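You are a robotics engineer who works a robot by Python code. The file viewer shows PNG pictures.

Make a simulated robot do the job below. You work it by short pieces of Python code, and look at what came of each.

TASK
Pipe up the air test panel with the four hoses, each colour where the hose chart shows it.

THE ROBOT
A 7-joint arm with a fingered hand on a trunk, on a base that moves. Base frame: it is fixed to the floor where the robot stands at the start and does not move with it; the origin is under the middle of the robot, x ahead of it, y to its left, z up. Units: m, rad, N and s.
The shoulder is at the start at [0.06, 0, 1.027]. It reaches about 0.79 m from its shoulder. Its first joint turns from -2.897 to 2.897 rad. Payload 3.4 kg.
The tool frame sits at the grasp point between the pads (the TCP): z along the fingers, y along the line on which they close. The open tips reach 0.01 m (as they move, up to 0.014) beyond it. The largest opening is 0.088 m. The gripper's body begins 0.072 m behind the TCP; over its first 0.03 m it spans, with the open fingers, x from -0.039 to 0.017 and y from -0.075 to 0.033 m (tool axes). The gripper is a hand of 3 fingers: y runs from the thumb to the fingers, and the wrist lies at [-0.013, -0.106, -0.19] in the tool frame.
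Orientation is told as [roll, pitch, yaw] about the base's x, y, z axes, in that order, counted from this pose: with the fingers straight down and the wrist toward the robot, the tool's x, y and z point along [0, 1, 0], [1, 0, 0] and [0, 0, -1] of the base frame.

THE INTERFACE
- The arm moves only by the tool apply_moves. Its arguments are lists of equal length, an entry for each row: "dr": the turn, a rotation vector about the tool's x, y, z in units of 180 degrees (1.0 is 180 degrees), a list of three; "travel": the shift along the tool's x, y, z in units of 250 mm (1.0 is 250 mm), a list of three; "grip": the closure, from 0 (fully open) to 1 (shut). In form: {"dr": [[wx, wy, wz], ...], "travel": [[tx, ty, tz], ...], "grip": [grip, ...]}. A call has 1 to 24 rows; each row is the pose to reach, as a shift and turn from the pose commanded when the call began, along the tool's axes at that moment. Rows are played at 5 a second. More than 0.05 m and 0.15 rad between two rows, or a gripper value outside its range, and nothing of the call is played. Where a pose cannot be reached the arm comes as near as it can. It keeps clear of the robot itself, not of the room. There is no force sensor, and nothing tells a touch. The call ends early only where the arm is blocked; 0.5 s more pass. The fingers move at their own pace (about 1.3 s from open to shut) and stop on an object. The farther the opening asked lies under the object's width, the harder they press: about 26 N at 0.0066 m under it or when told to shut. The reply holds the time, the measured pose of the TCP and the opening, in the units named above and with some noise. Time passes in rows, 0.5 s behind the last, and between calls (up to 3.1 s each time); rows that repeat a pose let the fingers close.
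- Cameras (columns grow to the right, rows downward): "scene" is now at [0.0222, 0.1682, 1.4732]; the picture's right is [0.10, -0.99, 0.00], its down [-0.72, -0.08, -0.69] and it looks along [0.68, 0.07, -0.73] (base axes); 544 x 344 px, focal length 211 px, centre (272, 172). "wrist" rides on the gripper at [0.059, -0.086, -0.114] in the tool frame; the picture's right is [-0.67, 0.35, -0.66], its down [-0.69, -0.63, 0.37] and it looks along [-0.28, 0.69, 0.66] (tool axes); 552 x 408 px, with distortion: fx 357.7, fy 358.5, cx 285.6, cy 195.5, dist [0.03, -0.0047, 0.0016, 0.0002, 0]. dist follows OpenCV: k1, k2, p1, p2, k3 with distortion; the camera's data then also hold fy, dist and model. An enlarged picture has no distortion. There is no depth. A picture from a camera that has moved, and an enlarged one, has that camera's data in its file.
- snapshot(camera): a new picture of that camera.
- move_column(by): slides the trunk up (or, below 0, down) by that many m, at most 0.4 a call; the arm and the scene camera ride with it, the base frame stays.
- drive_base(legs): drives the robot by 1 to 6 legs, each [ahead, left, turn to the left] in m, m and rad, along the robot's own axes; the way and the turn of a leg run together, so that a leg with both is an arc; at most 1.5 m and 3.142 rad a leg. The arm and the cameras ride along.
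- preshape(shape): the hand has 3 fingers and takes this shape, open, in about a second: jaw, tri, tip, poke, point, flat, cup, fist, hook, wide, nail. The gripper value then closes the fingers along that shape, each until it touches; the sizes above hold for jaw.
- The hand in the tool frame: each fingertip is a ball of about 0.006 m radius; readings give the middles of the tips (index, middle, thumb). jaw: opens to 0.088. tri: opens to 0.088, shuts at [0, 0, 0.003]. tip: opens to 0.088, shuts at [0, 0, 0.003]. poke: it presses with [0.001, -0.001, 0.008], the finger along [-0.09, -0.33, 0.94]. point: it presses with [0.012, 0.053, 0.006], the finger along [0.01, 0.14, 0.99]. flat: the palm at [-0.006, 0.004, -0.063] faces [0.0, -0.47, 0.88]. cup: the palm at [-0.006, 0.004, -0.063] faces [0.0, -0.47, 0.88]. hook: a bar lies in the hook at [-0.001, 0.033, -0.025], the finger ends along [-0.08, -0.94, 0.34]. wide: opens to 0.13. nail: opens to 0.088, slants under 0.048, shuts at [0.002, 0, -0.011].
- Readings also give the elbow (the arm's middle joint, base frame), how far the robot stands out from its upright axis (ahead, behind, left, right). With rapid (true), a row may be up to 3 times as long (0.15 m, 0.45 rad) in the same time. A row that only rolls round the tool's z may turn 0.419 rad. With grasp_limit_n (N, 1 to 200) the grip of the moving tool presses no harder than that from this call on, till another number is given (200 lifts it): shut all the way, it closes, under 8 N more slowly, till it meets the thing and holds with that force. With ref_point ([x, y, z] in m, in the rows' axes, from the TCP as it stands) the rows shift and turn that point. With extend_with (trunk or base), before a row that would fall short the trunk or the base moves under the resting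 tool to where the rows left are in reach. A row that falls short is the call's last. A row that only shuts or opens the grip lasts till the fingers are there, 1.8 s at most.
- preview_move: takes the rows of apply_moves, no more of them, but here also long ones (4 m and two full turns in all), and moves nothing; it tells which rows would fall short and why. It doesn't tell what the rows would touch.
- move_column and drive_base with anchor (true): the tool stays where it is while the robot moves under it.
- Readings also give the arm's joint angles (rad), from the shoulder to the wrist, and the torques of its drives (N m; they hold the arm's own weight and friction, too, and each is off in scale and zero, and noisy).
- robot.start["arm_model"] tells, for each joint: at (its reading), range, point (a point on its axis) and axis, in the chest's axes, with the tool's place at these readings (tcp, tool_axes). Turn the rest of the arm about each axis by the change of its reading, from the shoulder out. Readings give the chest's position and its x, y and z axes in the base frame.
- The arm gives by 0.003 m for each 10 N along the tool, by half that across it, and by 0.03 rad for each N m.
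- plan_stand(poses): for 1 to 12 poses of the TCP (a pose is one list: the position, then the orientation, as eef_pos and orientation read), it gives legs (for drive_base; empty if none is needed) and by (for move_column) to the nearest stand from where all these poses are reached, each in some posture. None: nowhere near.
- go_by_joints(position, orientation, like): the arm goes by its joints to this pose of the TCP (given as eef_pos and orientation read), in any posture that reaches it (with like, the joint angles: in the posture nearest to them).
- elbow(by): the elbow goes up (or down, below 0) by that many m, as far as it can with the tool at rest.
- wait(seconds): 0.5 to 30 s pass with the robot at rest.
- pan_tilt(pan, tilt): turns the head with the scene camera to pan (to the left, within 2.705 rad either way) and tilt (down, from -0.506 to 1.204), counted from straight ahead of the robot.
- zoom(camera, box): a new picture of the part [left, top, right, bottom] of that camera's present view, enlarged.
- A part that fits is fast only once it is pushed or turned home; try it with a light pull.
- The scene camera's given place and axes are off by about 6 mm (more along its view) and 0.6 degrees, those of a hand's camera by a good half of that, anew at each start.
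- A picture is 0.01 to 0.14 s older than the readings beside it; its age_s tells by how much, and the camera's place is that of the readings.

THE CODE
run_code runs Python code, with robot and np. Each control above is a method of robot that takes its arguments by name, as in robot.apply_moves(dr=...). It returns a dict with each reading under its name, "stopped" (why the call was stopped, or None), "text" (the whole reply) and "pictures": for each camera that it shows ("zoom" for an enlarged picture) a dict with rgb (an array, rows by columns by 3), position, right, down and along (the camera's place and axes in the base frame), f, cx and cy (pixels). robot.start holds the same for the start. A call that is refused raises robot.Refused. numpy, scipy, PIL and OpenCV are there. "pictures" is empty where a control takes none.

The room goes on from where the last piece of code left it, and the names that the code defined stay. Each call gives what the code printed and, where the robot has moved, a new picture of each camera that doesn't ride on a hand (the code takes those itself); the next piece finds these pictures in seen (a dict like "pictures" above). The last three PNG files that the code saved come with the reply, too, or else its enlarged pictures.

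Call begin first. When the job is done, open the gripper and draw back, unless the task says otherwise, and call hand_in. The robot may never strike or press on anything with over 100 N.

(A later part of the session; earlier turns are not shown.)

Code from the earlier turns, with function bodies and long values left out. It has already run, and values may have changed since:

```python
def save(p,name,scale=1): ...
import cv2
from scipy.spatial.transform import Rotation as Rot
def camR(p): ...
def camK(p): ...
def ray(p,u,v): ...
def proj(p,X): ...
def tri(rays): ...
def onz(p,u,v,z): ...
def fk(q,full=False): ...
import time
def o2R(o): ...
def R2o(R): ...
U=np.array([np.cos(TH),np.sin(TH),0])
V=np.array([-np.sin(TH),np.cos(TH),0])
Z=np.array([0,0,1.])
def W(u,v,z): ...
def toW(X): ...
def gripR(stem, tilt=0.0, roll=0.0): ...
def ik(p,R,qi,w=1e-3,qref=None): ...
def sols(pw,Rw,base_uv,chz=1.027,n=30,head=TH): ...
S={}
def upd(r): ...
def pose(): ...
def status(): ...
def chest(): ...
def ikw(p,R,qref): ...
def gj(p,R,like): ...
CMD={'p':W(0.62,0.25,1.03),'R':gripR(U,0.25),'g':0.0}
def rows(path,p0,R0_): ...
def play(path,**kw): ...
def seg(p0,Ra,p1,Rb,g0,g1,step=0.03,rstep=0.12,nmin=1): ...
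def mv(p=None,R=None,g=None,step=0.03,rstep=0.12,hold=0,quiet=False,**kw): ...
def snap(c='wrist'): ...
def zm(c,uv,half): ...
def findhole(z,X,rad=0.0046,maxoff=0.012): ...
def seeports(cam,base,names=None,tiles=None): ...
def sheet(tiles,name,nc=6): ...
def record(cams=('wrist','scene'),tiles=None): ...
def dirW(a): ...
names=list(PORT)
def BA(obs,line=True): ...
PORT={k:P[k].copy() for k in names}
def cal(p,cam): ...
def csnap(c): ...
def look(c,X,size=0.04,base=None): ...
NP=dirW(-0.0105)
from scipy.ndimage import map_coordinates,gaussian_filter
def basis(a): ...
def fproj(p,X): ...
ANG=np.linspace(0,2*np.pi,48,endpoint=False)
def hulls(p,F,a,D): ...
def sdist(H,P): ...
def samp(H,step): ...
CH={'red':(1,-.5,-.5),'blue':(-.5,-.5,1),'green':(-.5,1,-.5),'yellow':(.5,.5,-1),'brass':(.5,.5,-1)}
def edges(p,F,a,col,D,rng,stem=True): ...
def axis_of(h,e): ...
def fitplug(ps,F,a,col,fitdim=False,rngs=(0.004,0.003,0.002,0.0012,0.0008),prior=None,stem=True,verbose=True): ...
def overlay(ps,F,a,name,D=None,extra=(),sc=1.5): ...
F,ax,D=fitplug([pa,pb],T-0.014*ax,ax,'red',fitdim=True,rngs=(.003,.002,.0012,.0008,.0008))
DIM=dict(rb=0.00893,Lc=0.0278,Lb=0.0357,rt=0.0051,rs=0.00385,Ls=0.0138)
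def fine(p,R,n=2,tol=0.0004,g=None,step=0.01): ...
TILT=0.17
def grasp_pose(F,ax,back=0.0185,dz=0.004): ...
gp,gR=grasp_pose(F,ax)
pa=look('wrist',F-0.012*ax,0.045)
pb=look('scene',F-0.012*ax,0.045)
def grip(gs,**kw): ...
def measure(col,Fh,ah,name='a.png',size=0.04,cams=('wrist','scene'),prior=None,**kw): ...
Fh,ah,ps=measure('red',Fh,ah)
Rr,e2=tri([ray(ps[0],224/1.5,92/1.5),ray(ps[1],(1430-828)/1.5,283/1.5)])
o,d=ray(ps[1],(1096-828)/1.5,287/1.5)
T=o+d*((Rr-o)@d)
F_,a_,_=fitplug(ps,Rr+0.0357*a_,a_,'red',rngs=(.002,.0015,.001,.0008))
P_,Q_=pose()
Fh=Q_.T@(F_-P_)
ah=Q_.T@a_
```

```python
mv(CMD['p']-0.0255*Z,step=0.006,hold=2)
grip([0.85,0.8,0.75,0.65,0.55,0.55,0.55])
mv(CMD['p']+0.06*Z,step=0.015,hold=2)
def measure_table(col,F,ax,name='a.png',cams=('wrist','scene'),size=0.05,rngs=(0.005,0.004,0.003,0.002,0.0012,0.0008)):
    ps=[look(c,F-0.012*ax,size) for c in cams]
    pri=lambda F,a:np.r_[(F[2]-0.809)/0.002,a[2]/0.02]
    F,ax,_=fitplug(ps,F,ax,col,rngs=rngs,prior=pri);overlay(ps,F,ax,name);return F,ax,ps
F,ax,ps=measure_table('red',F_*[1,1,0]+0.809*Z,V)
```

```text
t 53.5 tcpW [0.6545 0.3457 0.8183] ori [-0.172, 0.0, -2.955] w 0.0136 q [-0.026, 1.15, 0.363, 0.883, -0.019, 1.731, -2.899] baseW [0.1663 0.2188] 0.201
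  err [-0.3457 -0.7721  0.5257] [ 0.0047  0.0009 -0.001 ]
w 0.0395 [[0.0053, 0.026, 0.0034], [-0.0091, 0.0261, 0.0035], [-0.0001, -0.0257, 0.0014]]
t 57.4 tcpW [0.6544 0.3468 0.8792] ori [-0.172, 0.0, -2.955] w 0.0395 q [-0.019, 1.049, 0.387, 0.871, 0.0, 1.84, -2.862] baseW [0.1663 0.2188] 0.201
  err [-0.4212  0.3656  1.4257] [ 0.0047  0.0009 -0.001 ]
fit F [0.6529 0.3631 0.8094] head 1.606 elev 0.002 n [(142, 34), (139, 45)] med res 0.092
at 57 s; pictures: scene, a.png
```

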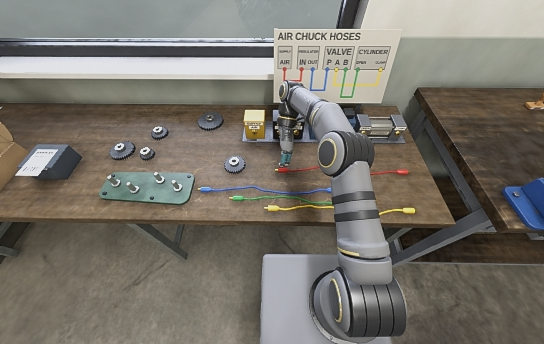

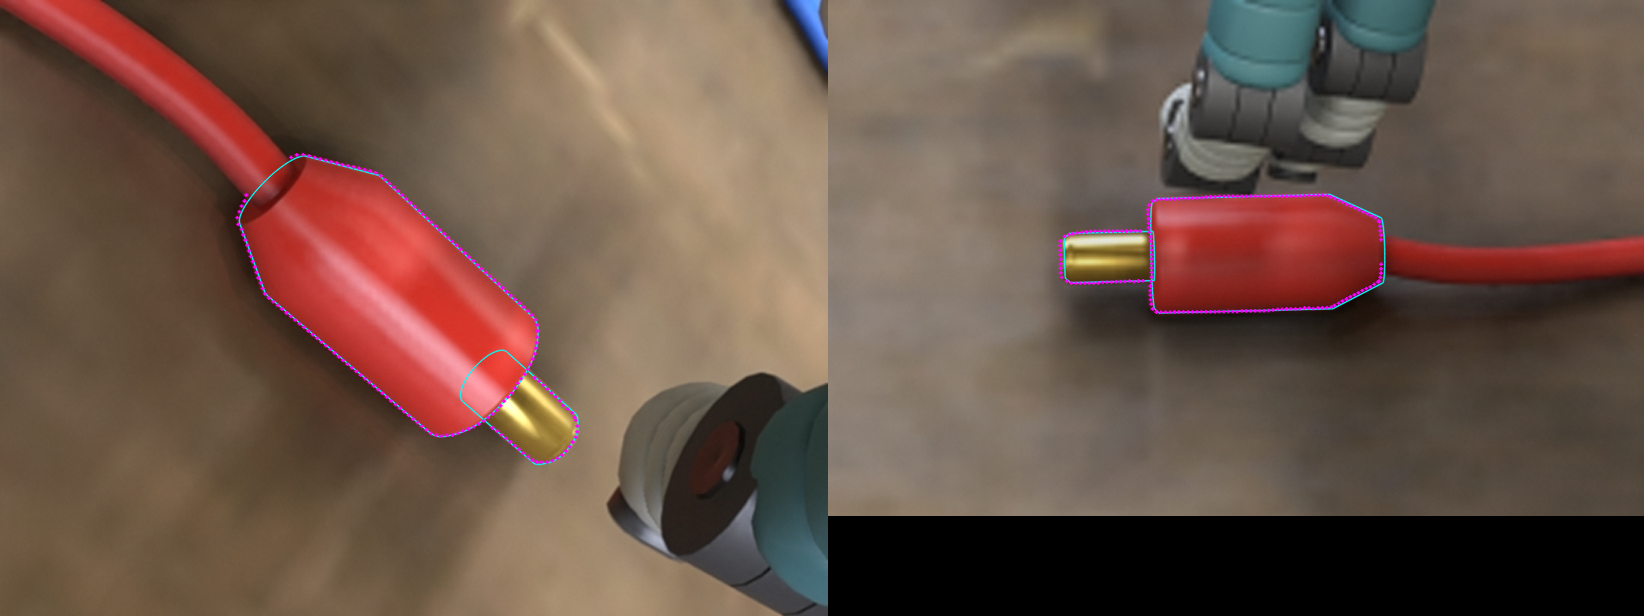

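```python
TILT=0.12
gp,gR=grasp_pose(F,ax,back=0.018,dz=0.004)
fine(gp+0.012*Z,gR,n=1,g=0.62)
fine(gp+0.002*Z,gR,step=0.005,n=1)
for i in range(6):
    mv(CMD['p']-0.001*Z,hold=2,quiet=True);print(toW(CMD['p']),toW(pose()[0]),S['fingertips'],S['joint torques'])
```

```text
t 59.8 tcpW [0.6536 0.3466 0.8251] ori [-0.122, -0.001, -2.908] w 0.0357 q [-0.058, 1.154, 0.361, 0.85, -0.065, 1.777, -2.894] baseW [0.1663 0.2188] 0.201
  err [ 0.0865  1.4964 -0.3019] [ 0.0017  0.0014 -0.0012]
t 61.4 tcpW [0.654  0.3447 0.8142] ori [-0.122, -0.001, -2.908] w 0.0357 q [-0.059, 1.18, 0.358, 0.836, -0.07, 1.766, -2.901] baseW [0.1663 0.2188] 0.201
  err [ 0.5328 -0.3286 -1.2019] [ 0.0017  0.0014 -0.0012]
[0.6553 0.3444 0.8136] [0.656  0.3437 0.8148] [[0.0056, 0.0228, 0.0028], [-0.0093, 0.0235, 0.0035], [-0.0003, -0.0231, 0.0015]] [-0.24, -13.09, 1.65, -3.97, 0.12, 0.34, 0.07]
[0.6553 0.3444 0.8126] [0.6552 0.3441 0.8135] [[0.0056, 0.0228, 0.0028], [-0.0093, 0.0235, 0.0035], [-0.0003, -0.0231, 0.0015]] [0.09, -12.62, 1.6, -4.41, 0.1, 0.26, 0.02]
[0.6553 0.3444 0.8116] [0.6555 0.3445 0.812 ] [[0.0056, 0.0228, 0.0028], [-0.0093, 0.0235, 0.0035], [-0.0003, -0.0231, 0.0015]] [-0.36, -12.96, 1.46, -4.19, 0.12, 0.33, 0.03]
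[0.6553 0.3444 0.8106] [0.655  0.3449 0.8114] [[0.0056, 0.0228, 0.0028], [-0.0093, 0.0235, 0.0035], [-0.0003, -0.0231, 0.0015]] [-0.34, -12.87, 1.45, -4.27, 0.13, 0.41, 0.03]
[0.6553 0.3444 0.8096] [0.6558 0.3443 0.8103] [[0.0056, 0.0228, 0.0028], [-0.0093, 0.0235, 0.0035], [-0.0003, -0.0231, 0.0015]] [-0.7, -12.36, 1.7, -3.82, 0.16, 0.06, 0.0]
[0.6553 0.3444 0.8086] [0.6556 0.3442 0.8107] [[0.0048, 0.0214, 0.0043], [-0.0093, 0.0235, 0.0035], [-0.0003, -0.0231, 0.0015]] [-0.7, -10.55, 1.46, -3.48, 0.11, -0.3, -0.01]
at 66 s; pictures: scene
```

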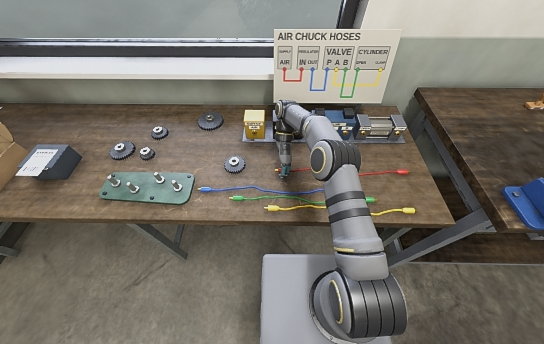

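```python
mv(CMD['p']+0.0005*Z,quiet=True)
for gs in ([0.68,0.74,0.78],[0.81,0.81],[0.85,0.85],[0.92,1,1]):
    grip(gs);print(toW(pose()[0]),S['joint torques'])
P_,Q_=pose();Fh=Q_.T@(F-P_);ah=Q_.T@ax;print(Fh,ah)
mv(CMD['p']+0.03*Z,step=0.008,hold=2);print(S['fingertips'])
Fh,ah,ps=measure('red',Fh,ah,rngs=(.003,.003,.002,.0015,.001,.0008));print('axis at x=0',Fh-ah*Fh[0]/ah[0])
```

```text
w 0.0186 [[0.0055, 0.0131, 0.0033], [-0.0084, 0.0145, 0.0031], [0.001, -0.0115, 0.0007]]
[0.6555 0.3449 0.8098] [0.13, -12.65, 1.03, -3.55, -0.18, 0.15, 0.05]
w 0.0168 [[0.0055, 0.0131, 0.0033], [-0.0084, 0.0145, 0.0031], [0.0003, -0.0117, 0.0017]]
[0.6553 0.3446 0.8103] [0.07, -12.15, 1.02, -3.34, -0.2, -0.14, 0.02]
w 0.0154 [[0.0054, 0.0126, 0.0027], [-0.009, 0.0137, 0.0036], [0.0007, -0.0108, 0.001]]
[0.6554 0.3444 0.8101] [-0.45, -11.88, 1.26, -3.61, -0.09, -0.02, 0.07]
w 0.0126 [[0.0125, 0.0105, 0.0014], [-0.0093, 0.0135, 0.0031], [-0.0006, -0.0108, 0.0019]]
[0.6554 0.3445 0.8099] [0.15, -12.63, 1.23, -3.35, -0.06, -0.01, -0.03]
[-0.0185  0.0019  0.0027] [-0.9928  0.0012  0.1201]
t 72.1 tcpW [0.6546 0.344  0.8384] ori [-0.122, -0.001, -2.907] w 0.0109 q [-0.056, 1.136, 0.368, 0.836, -0.065, 1.808, -2.889] baseW [0.1663 0.2188] 0.201
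  err [-0.7183 -0.3977 -0.7038] [ 0.0029  0.0024 -0.0011]
[[0.0033, 0.0118, 0.0028], [-0.01, 0.0098, 0.0021], [0.0057, -0.0072, 0.0012]]
fit F [0.6498 0.3618 0.8364] head 1.506 elev 0.103 n [(74, 0), (5, 27)] med res 0.081
in hand [-0.0176  0.0042  0.0042] [-0.9949 -0.0988  0.0185]
axis at x=0 [0.     0.0059 0.0039]
at 74 s; pictures: scene, a.png
```

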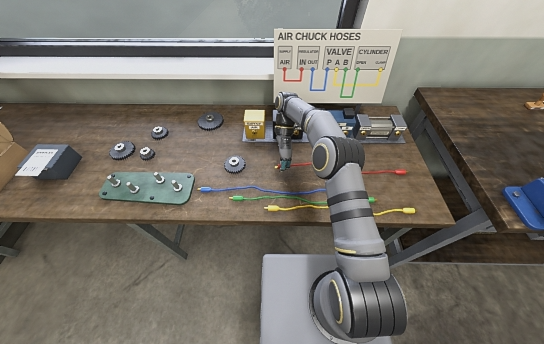

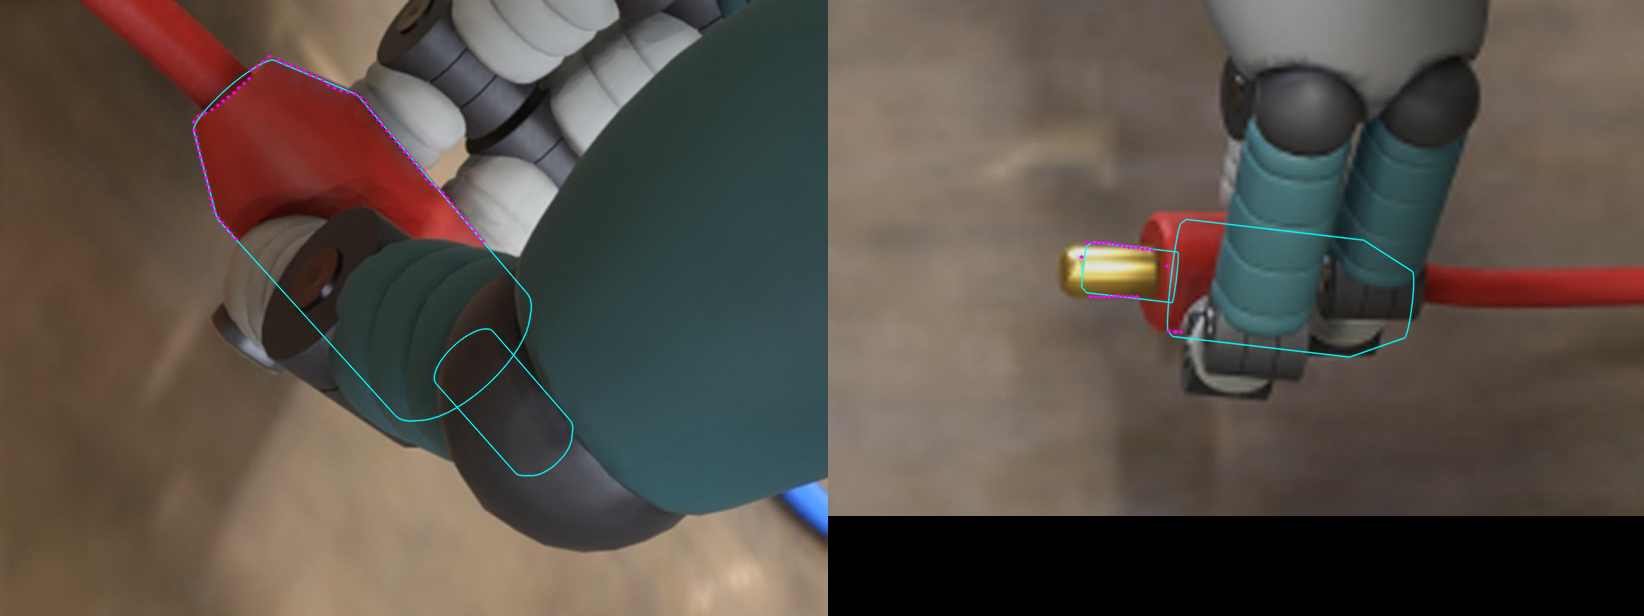

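```python
def initfrom(ps,tipS,rearW,rearS=None,rearY=None):
    o,d=ray(ps[0],*rearW)
    Rr,_=tri([(o,d),ray(ps[1],*rearS)])
    o,d=ray(ps[1],*tipS);t=(Rr-o)@d;h=np.linalg.norm(o+t*d-Rr);L=0.0495;dd=np.sqrt(max(L*L-h*h,0))
    return [(Rr,(o+(t+s*dd)*d-Rr)/max(L,h)) for s in(-1,1)]
Rr,a_=initfrom(ps,((1068-828)/1.5,270/1.5),(235/1.5,97/1.5),((1410-828)/1.5,286/1.5))[0]
F_,a_,_=fitplug(ps,Rr+0.0357*a_,a_,'red',rngs=(.003,.002,.0015,.001,.0008));overlay(ps,F_,a_,'b.png')
P_,Q_=pose();Fh=Q_.T@(F_-P_);ah=Q_.T@a_;print(Fh,ah,'axis at x=0',Fh-ah*Fh[0]/ah[0])
upd(robot.wait(seconds=4));print(S['gripper_width'],S['fingertips'])
Fh,ah,ps=measure('red',Fh,ah,rngs=(.002,.0015,.001,.0008))
```

```text
fit F [0.6496 0.3621 0.8363] head 1.484 elev 0.132 n [(74, 0), (4, 28)] med res 0.081
[-0.0178  0.0044  0.0044] [-0.9928 -0.1194 -0.0111] axis at x=0 [0.     0.0065 0.0046]
0.0117 [[0.0016, 0.0125, 0.0026], [-0.0097, 0.0116, 0.0028], [-0.0011, -0.0076, 0.0007]]
fit F [0.6491 0.3644 0.8408] head 1.631 elev 0.215 n [(52, 0), (41, 28)] med res 0.088
in hand [-0.0211  0.0049  0.0005] [-0.9954  0.025  -0.0928]
at 81 s; pictures: scene, b.png, a.png
```

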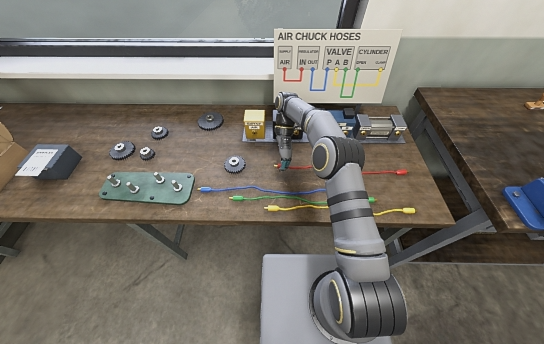

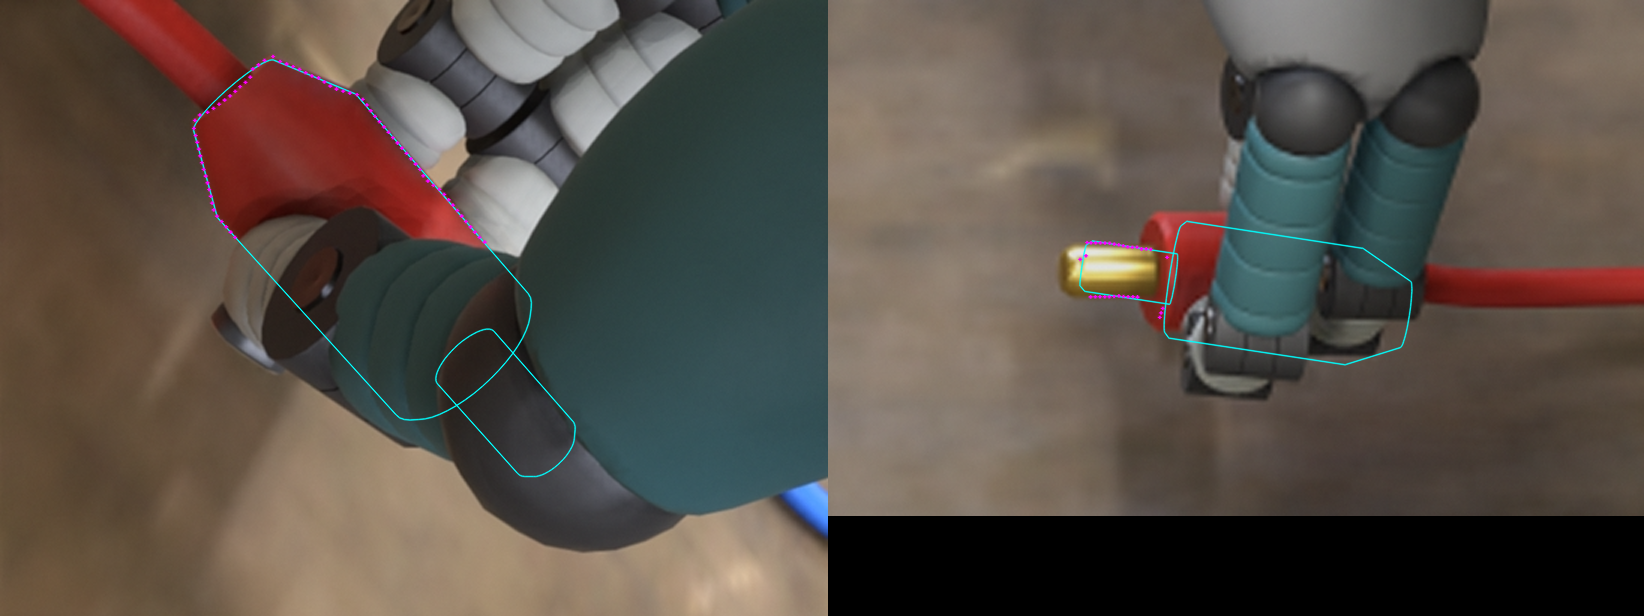

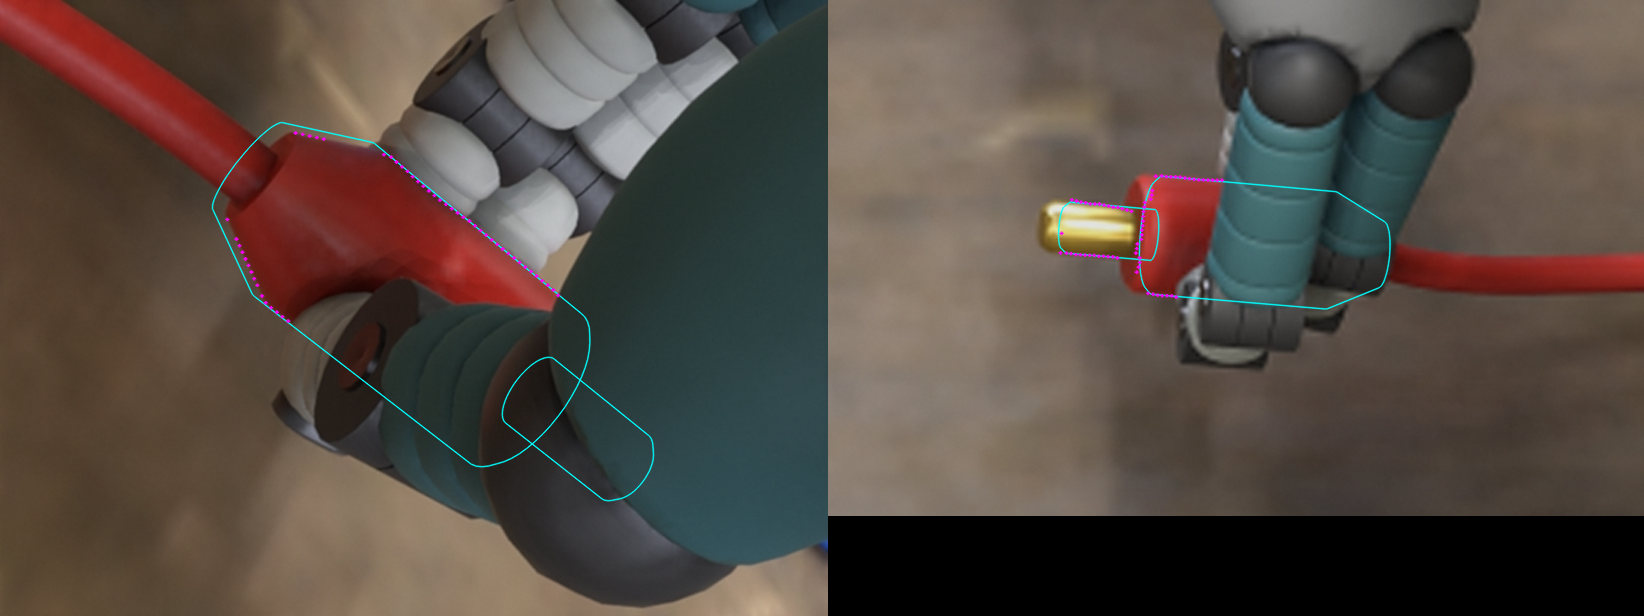

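```python
mv(CMD['p']-0.024*Z,step=0.006,hold=1)
grip([0.85,0.8,0.75,0.68,0.6,0.55,0.55])
mv(CMD['p']+0.065*Z,step=0.015,hold=2)
pa=look('wrist',F-0.012*ax,0.05);pb=look('scene',F-0.012*ax,0.05);overlay([pa,pb],F,ax,'a.png')
```

```text
t 82.1 tcpW [0.6553 0.3451 0.8161] ori [-0.122, -0.001, -2.907] w 0.0122 q [-0.058, 1.18, 0.363, 0.833, -0.073, 1.77, -2.899] baseW [0.1663 0.2188] 0.201
  err [0.0101 0.6791 0.9962] [ 0.0029  0.0024 -0.0011]
w 0.0396 [[0.0052, 0.0251, 0.0036], [-0.0094, 0.0263, 0.0039], [-0.0003, -0.0268, 0.0017]]
t 86.4 tcpW [0.6539 0.3451 0.8804] ori [-0.124, 0.001, -2.907] w 0.0396 q [-0.049, 1.068, 0.386, 0.827, -0.054, 1.885, -2.868] baseW [0.1663 0.2188] 0.201
  err [-1.4216  0.6632  0.2962] [ 0.0053  0.001  -0.0011]
at 86 s; pictures: scene, a.png
```

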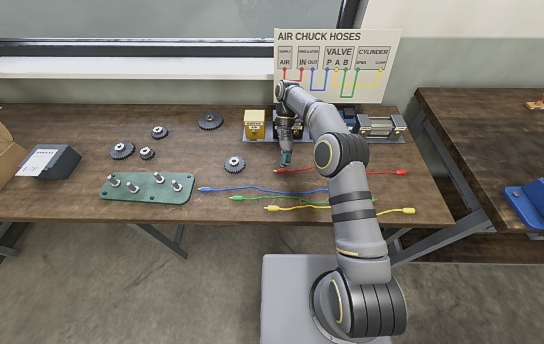

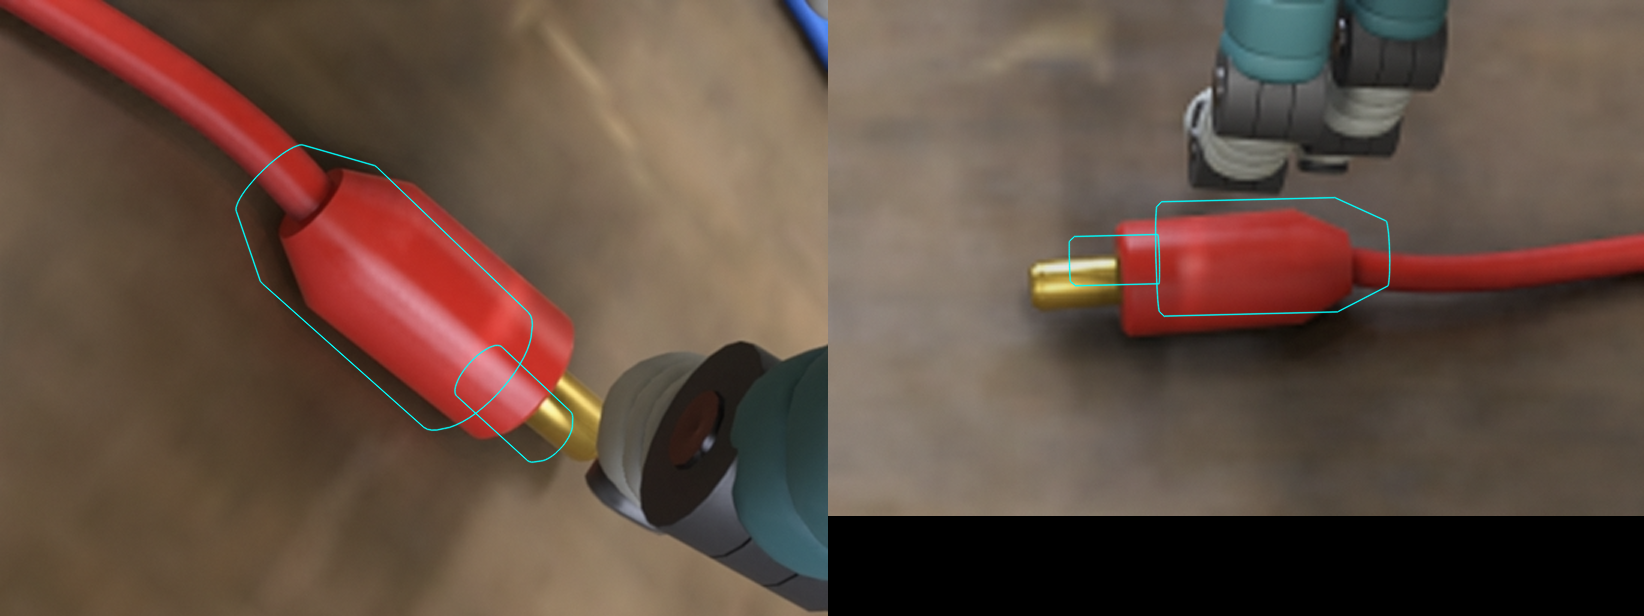

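```python
def score(ps,F,a,col,blur):
    tot=0
    for p in ps:
        ppm=p['f']/((F-p['position'])@p['along']);Hs=hulls(p,F,a,DIM)
        for part,(H,c) in enumerate(zip(Hs,(col,'brass'))):
            key='_g%s%g'%(c,blur)
            if key not in p:
                L=np.clip(p['rgb'].astype(float)@np.array(CH[c]),15,80);s=blur*ppm
                p[key]=(gaussian_filter(L,s,order=(0,1))*s,gaussian_filter(L,s,order=(1,0))*s)
            gx,gy=p[key];P=samp(H,0.001*ppm);t=np.roll(P,-1,0)-np.roll(P,1,0);n=np.stack([t[:,1],-t[:,0]],1);n/=np.linalg.norm(n,axis=1)[:,None]+1e-9
            n*=np.sign(((P-P.mean(0))*n).sum())
            i=np.round(P).astype(int);ok=(i[:,0]>=0)&(i[:,1]>=0)&(i[:,0]<gx.shape[1])&(i[:,1]<gx.shape[0])
            if part==1: ok&=np.array([cv2.pointPolygonTest(Hs[0].astype(np.float32),(float(q[0]),float(q[1])),False)<0 for q in P])
            i=i[ok];n=n[ok];tot+=np.clip(-(gx[i[:,1],i[:,0]]*n[:,0]+gy[i[:,1],i[:,0]]*n[:,1]),-5,30).sum()
    return tot
def coarse(ps,F,a,col,sp=0.004,sa=0.12,table=False,seed=0):
    rng=np.random.default_rng(seed);C=F-0.015*a
    m=np.r_[C,np.arctan2(a[1],a[0]),np.arcsin(a[2])];sd=np.r_[[sp]*3,sa,sa]
    if table:sd[2]=0.0007;sd[4]=0.01
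    cov=np.diag(sd**2)
    for blur in(0.002,0.002,0.002,0.001,0.001,0.001,0.0005,0.0005):
        X=rng.multivariate_normal(m,cov,90);X[0]=m
        sc=np.array([score(ps,x[:3]+0.015*axis_of(*x[3:]),axis_of(*x[3:]),col,blur) for x in X])
        El=X[np.argsort(-sc)[:14]];d=El-m;cov=0.7*d.T@d/len(d)+0.15*cov;m=El.mean(0)
    a=axis_of(*m[3:]);return m[:3]+0.015*a,a
def measure_table(col,F,ax,name='a.png',cams=('wrist','scene'),size=0.05,sp=0.005,sa=0.15):
    ps=[look(c,F-0.012*ax,size) for c in cams]
    F,ax=coarse(ps,F,ax,col,sp,sa,table=True)
    pri=lambda F,a:np.r_[(F[2]-0.809)/0.002,a[2]/0.02]
    F,ax,_=fitplug(ps,F,ax,col,rngs=(.002,.0012,.0008),prior=pri);overlay(ps,F,ax,name);return F,ax,ps
def measure(col,Fh,ah,name='a.png',size=0.04,cams=('wrist','scene'),prior=None,sp=0.0025,sa=0.08,**kw):
    P_,Q_=pose();F=P_+Q_@Fh;a=Q_@ah
    ps=[look(c,F-0.010*a,size) for c in cams]
    if sp:F,a=coarse(ps,F,a,col,sp,sa)
    F,a,_=fitplug(ps,F,a,col,prior=prior,rngs=(.0015,.001,.0008),**kw)
    if name:overlay(ps,F,a,name)
    Fh=Q_.T@(F-P_);ah=Q_.T@a;print('in hand',Fh,ah,'axis at x=0',Fh-ah*Fh[0]/ah[0]);return Fh,ah,ps
t0=time.time()
F,ax,ps=measure_table('red',F,ax,'c.png');print(time.time()-t0)
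gp,gR=grasp_pose(F,ax,back=0.017,dz=0.0015)
fine(gp+0.012*Z,gR,n=1,g=0.62)
fine(gp,gR,step=0.005,n=1)
grip([0.68,0.74,0.8,1,1,1],grasp_limit_n=10)
P_,Q_=pose();Fh=Q_.T@(F-P_);ah=Q_.T@ax;print(Fh,ah)
mv(CMD['p']+0.03*Z,step=0.008,hold=2);print(S['fingertips'])
Fh,ah,ps=measure('red',Fh,ah,'a.png')
upd(robot.wait(seconds=4));print(S['gripper_width'],S['fingertips'])
Fh,ah,ps=measure('red',Fh,ah,'b.png')
```

```text
fit F [0.6492 0.3689 0.8092] head 1.665 elev 0.000 n [(141, 23), (135, 45)] med res 0.084
9.36777138710022
t 88.8 tcpW [0.652  0.3527 0.8237] ori [-0.12, 0.004, -2.852] w 0.0349 q [-0.098, 1.154, 0.321, 0.85, -0.058, 1.777, -2.939] baseW [0.1663 0.2188] 0.201
  err [1.1559 0.7699 1.0503] [ 0.0012 -0.0038 -0.0045]
t 90.7 tcpW [0.6509 0.352  0.8109] ori [-0.121, -0.006, -2.842] w 0.0349 q [-0.105, 1.192, 0.319, 0.826, -0.066, 1.775, -2.948] baseW [0.1663 0.2188] 0.201
  err [0.095  0.0666 0.2503] [-0.0008  0.006   0.0055]
w 0.0189 [[0.0048, 0.0124, 0.003], [-0.0096, 0.0149, 0.0025], [0.0001, -0.0107, 0.0012]]
[-0.016   0.0005  0.0038] [-0.9927 -0.0055  0.1205]
t 94.0 tcpW [0.6499 0.3525 0.8407] ori [-0.121, -0.004, -2.841] w 0.0165 q [-0.098, 1.129, 0.332, 0.841, -0.058, 1.819, -2.934] baseW [0.1663 0.2188] 0.201
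  err [-0.5358  0.0763  0.6006] [0.0008 0.0008 0.0033]
[[0.0048, 0.0124, 0.003], [-0.0086, 0.0153, 0.0022], [0.0012, -0.0105, 0.0025]]
fit F [0.6455 0.3678 0.8392] head 1.700 elev 0.037 n [(83, 0), (27, 34)] med res 0.064
in hand [-0.0153  0.0028  0.0034] [-0.996   0.0288  0.0842] axis at x=0 [0.     0.0024 0.0021]
0.0166 [[0.0036, 0.013, 0.0035], [-0.0085, 0.0142, 0.0026], [-0.0001, -0.0111, 0.002]]
fit F [0.6457 0.3691 0.8394] head 1.692 elev 0.057 n [(73, 0), (29, 43)] med res 0.102
in hand [-0.017   0.0027  0.003 ] [-0.9977  0.0226  0.0639] axis at x=0 [0.     0.0023 0.0019]
at 98 s; pictures: scene, c.png, a.png, b.png
```

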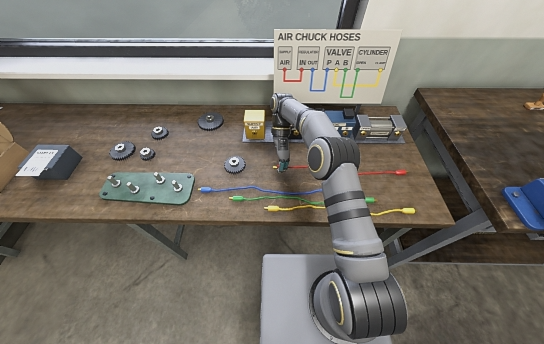

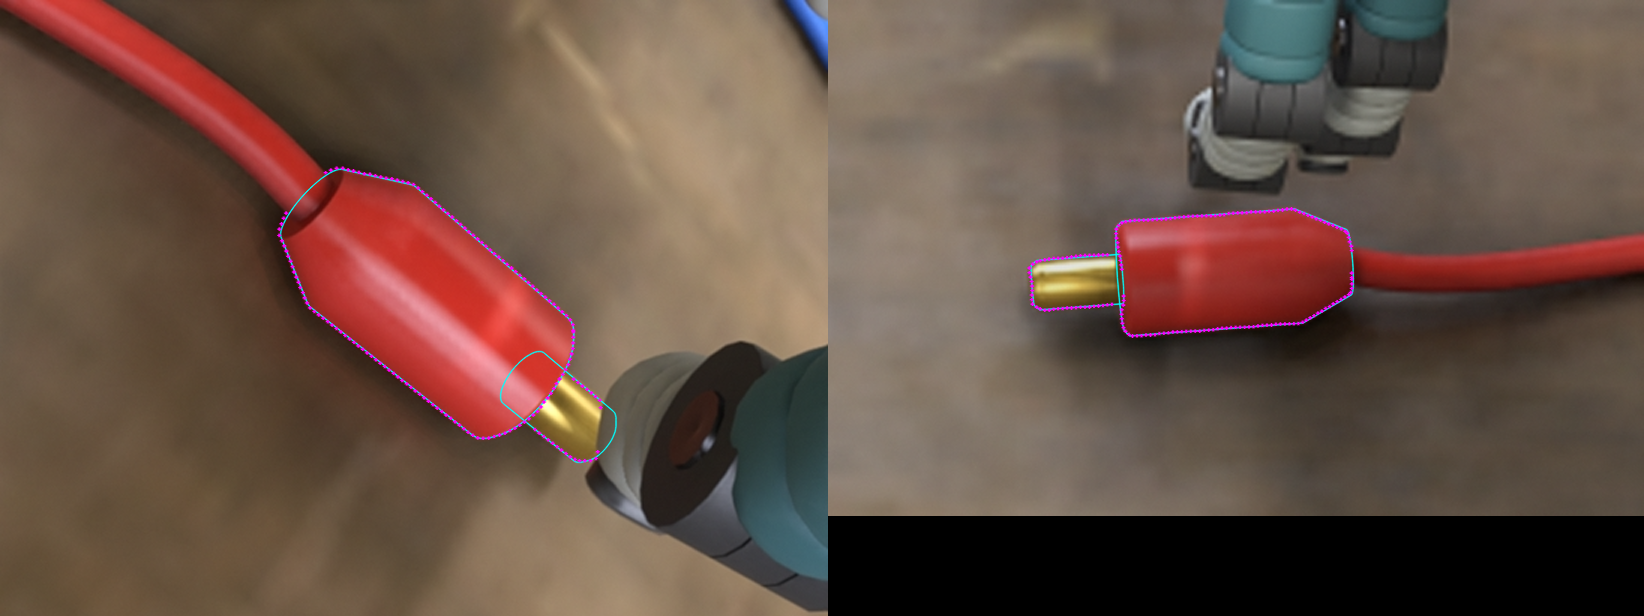

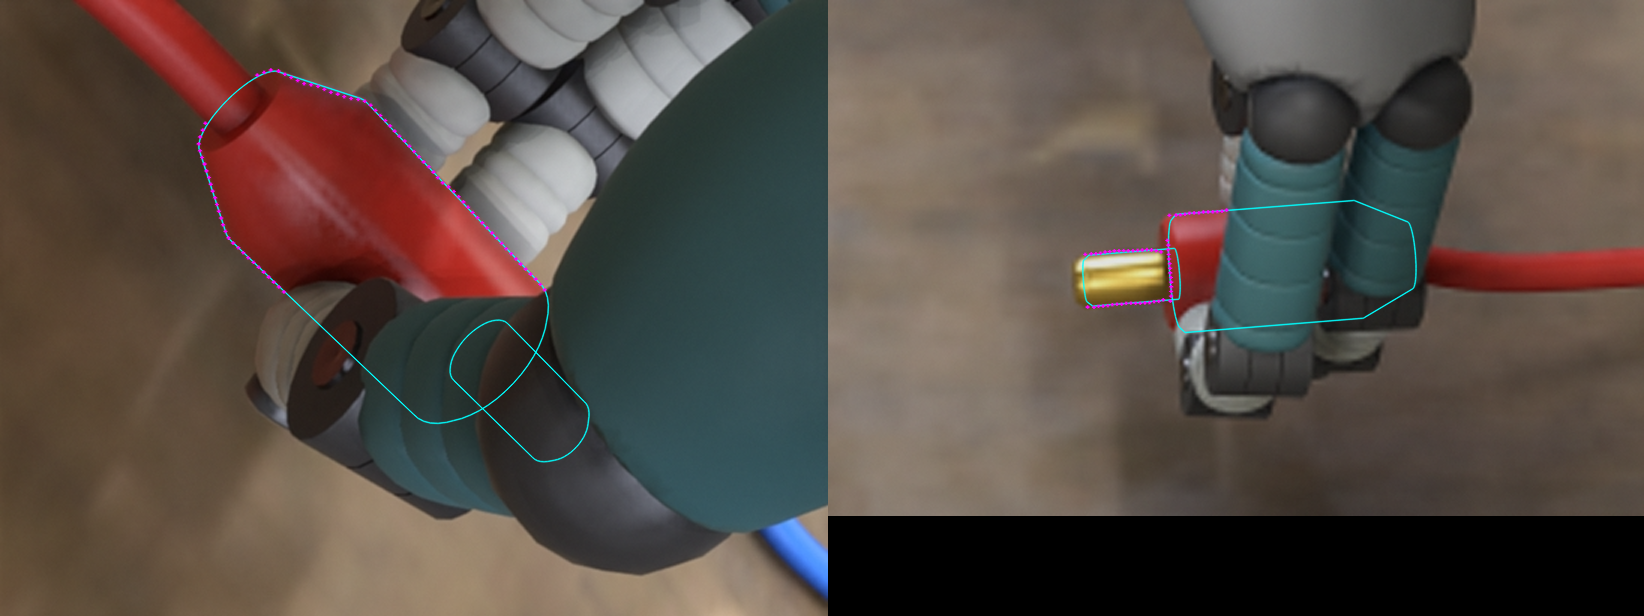

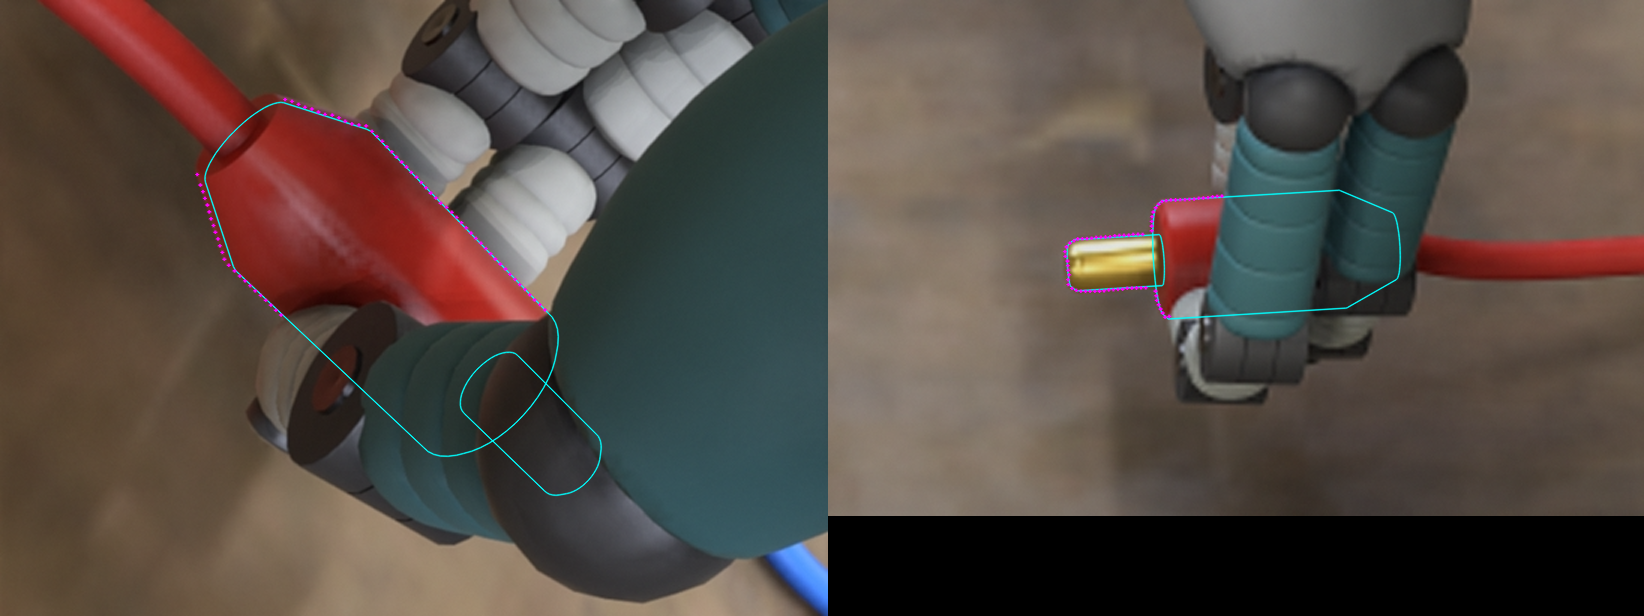

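```python
def drive(legs,anchor=False):
    P0,Q0=pose();dp=Q0.T@(CMD['p']-P0);dR=Q0.T@CMD['R']
    r=upd(robot.drive_base(legs=legs,**({'anchor':True} if anchor else {})))
    P1,Q1=pose();CMD['p']=P1+Q1@dp;CMD['R']=Q1@dR;status();return r
def driveto(u,v,anchor=False):
    b=S['robot x, y, heading'];d=W(u,v,0)-np.array([b[0],b[1],0]);d=Rot.from_euler('z',-b[2]).apply(d)
    return drive([[float(d[0]),float(d[1]),0.0]],anchor)
mv(W(0.67,0.36,0.865),gripR(dirW(1.0),TILT),step=0.012,rstep=0.08)
mv(W(0.71,0.385,0.865),gripR(NP,TILT+0.05),step=0.012,rstep=0.08)
driveto(0.18,0.29)
mv(W(0.735,0.456,0.856),gripR(NP,TILT),step=0.008,hold=2)
a=look('wrist',pose()[0]+0.03*U,0.075);b=look('scene',pose()[0]+0.03*U,0.075)
P_,Q_=pose();ring=lambda X:np.array([X+0.0046*(np.cos(t)*V+np.sin(t)*Z) for t in ANG])
overlay([a,b],P_+Q_@Fh,Q_@ah,'a.png',extra=[ring(PORT['AIR'])])
```

```text
t 100.3 tcpW [0.6696 0.3603 0.8646] ori [-0.121, 0.006, 2.771] w 0.0166 q [0.038, 0.997, 0.344, 1.002, 0.227, 1.576, -2.442] baseW [0.1663 0.2188] 0.201
  err [-0.362   0.3464 -0.4   ] [-0.0012 -0.006   0.0002]
t 103.6 tcpW [0.7101 0.3857 0.8651] ori [-0.171, 0.002, 1.757] w 0.0165 q [0.103, 0.724, 0.318, 1.48, 0.581, 0.805, -1.876] baseW [0.1663 0.2188] 0.201
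  err [0.0845 0.7166 0.1   ] [-0.0018 -0.0014 -0.0033]
t 104.8 tcpW [0.7225 0.4555 0.8664] ori [-0.169, 0.0, 1.761] w 0.0165 q [0.106, 0.724, 0.321, 1.48, 0.585, 0.806, -1.88] baseW [0.1783 0.2884] 0.201
t 106.2 tcpW [0.7351 0.4585 0.8549] ori [-0.12, 0.005, 1.754] w 0.0165 q [0.072, 0.815, 0.29, 1.351, 0.552, 0.873, -1.815] baseW [0.1782 0.2883] 0.201
  err [ 0.1416  2.4892 -1.1   ] [-0.0049 -0.0009 -0.0063]
at 106 s; pictures: scene, a.png
```

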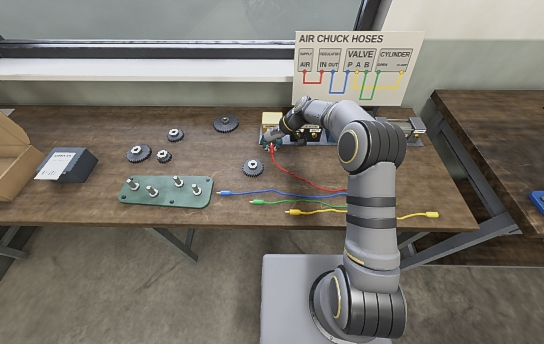

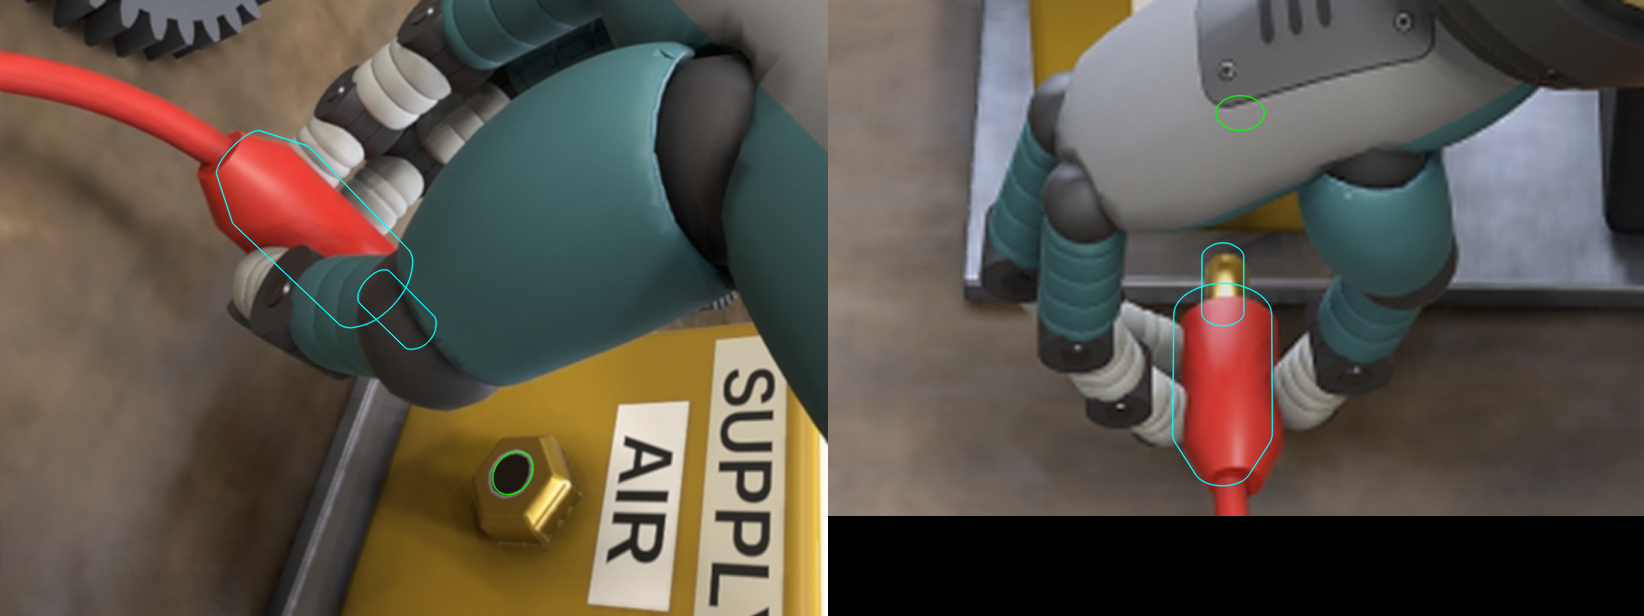

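```python
def portshift(cam,k,base=None,tiles=None):
    z=look(cam,PORT[k],0.03,base);h=findhole(z,PORT[k])
    if tiles is not None:
        im=z['rgb'].copy()
        if h is not None:cv2.ellipse(im,h[1],(255,0,255),1)
        tiles.append(cv2.resize(im,(276,204)))
    if h is None:return None
    o,d=ray(z,*h[0]);e=PORT[k]-o;return e-d*(e@d)
def shifted(p,s):
    q=dict(p);q['position']=p['position']+s;return q
def sceneshifts(tiles=None,ks=None):
    b=csnap('scene');out={}
    for k in ks or names:
        s=portshift('scene',k,b,tiles)
        if s is not None:out[k]=s;print(k,toW(s)*1000)
    return out
tiles=[]
print('wrist',toW(portshift('wrist','AIR',None,tiles))*1000)
sceneshifts(tiles,names[:5])
mv(W(0.725,0.42,0.85),step=0.01,hold=2)
SS=sceneshifts(tiles,names[:5]);sheet(tiles,'b.png')
```

```text
wrist [0.0582 0.3186 0.3201]
OUT [-0.0103 -0.2548  0.058 ]
t 107.5 tcpW [0.726  0.4218 0.8499] ori [-0.12, 0.003, 1.753] w 0.0165 q [0.162, 0.782, 0.302, 1.433, 0.565, 0.878, -1.902] baseW [0.1782 0.2883] 0.201
  err [ 0.9658  1.7804 -0.1   ] [-0.0029 -0.0006 -0.0073]
AIR [-0.0073 -0.3    -0.0105]
P [-0.0515 -0.1846  0.0246]
at 108 s; pictures: scene, b.png
```

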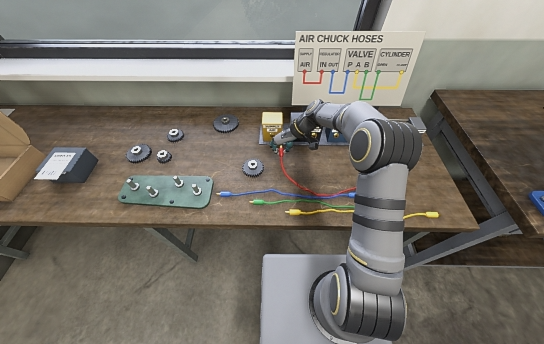

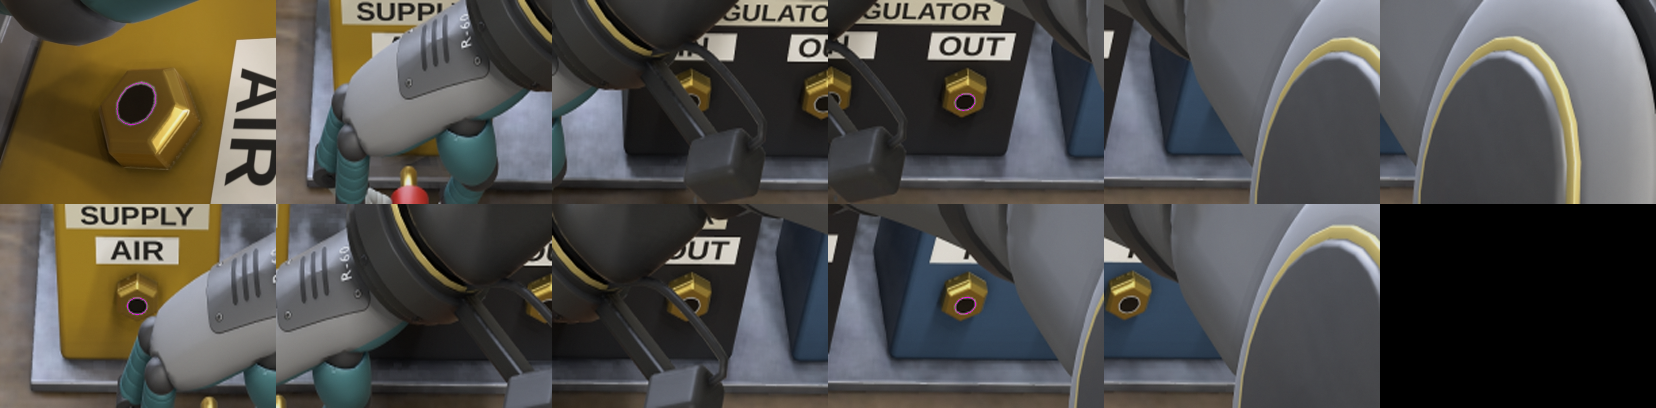

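```python
LAT=np.cross(Z,NP)
def toP(X):return np.array([X@NP,X@LAT,X@Z])
SW=np.zeros(3)
def rel(k,col,name='a.png',sp=0.0015,sa=0.05,stem=True,usewrist=True,size=0.04):
    global Fh,ah,SW,ps,Fw,aw
    P_,Q_=pose();F=P_+Q_@Fh;a=Q_@ah
    bw=csnap('wrist');s=portshift('wrist',k,bw) if usewrist else None
    if s is not None:SW=s
    print('wrist shift',None if s is None else (toP(s)*1000).round(2))
    ps=[shifted(look('wrist',F-0.002*a,size*1.2,bw),SW),shifted(look('scene',F-0.005*a,size),SS[k])]
    F=F+SW
    if sp:F,a=coarse(ps,F,a,col,sp,sa)
    F,a,_=fitplug(ps,F,a,col,rngs=(.0015,.001,.0007),stem=stem)
    overlay(ps,F,a,name,extra=[ring(PORT[k])])
    Fw,aw=F,a;Fh=Q_.T@(F-SW-P_);ah=Q_.T@a
    print('tip-port mm (in,left,up)',(toP(F+0.014*a-PORT[k])*1000).round(2),'face',(toP(F-PORT[k])*1000).round(2),'axis',toP(a).round(3),'hand',Fh,ah)
def align(k,gap,off=np.zeros(3),rot=1.0,step=0.004,**kw):
    # move so the stem tip is `gap` in front of the port, on its axis
    ax_=np.cross(aw,NP);dR=Rot.from_rotvec(ax_*rot).as_matrix()
    P_,Q_=pose();tip=Fw+0.014*aw;tgt=PORT[k]-gap*NP+off
    dP=tgt+dR@(P_-tip)-P_
    mv(CMD['p']+dP,dR@CMD['R'],step=step,rstep=0.04,hold=2,**kw)
mv(W(0.748,0.458,0.852),step=0.008,hold=2)
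rel('AIR','red',sp=0.0025,sa=0.08)
```

```text
t 109.2 tcpW [0.7487 0.4571 0.8513] ori [-0.12, 0.005, 1.754] w 0.0165 q [0.056, 0.874, 0.284, 1.258, 0.527, 0.901, -1.789] baseW [0.1782 0.2883] 0.201
  err [ 0.7288 -0.9387 -0.7   ] [-0.0049 -0.0009 -0.0063]
wrist shift [ 0.55 -0.25  0.48]
fit F [0.7631 0.461  0.8501] head 0.033 elev 0.064 n [(83, 0), (111, 27)] med res 0.096
tip-port mm (in,left,up) [-30.31   3.17   1.09] face [-44.26   2.56   0.2 ] axis [0.997 0.044 0.064] hand [-0.0134  0.0045  0.0033] [-0.9972  0.0498  0.0559]
at 109 s; pictures: scene, a.png
```

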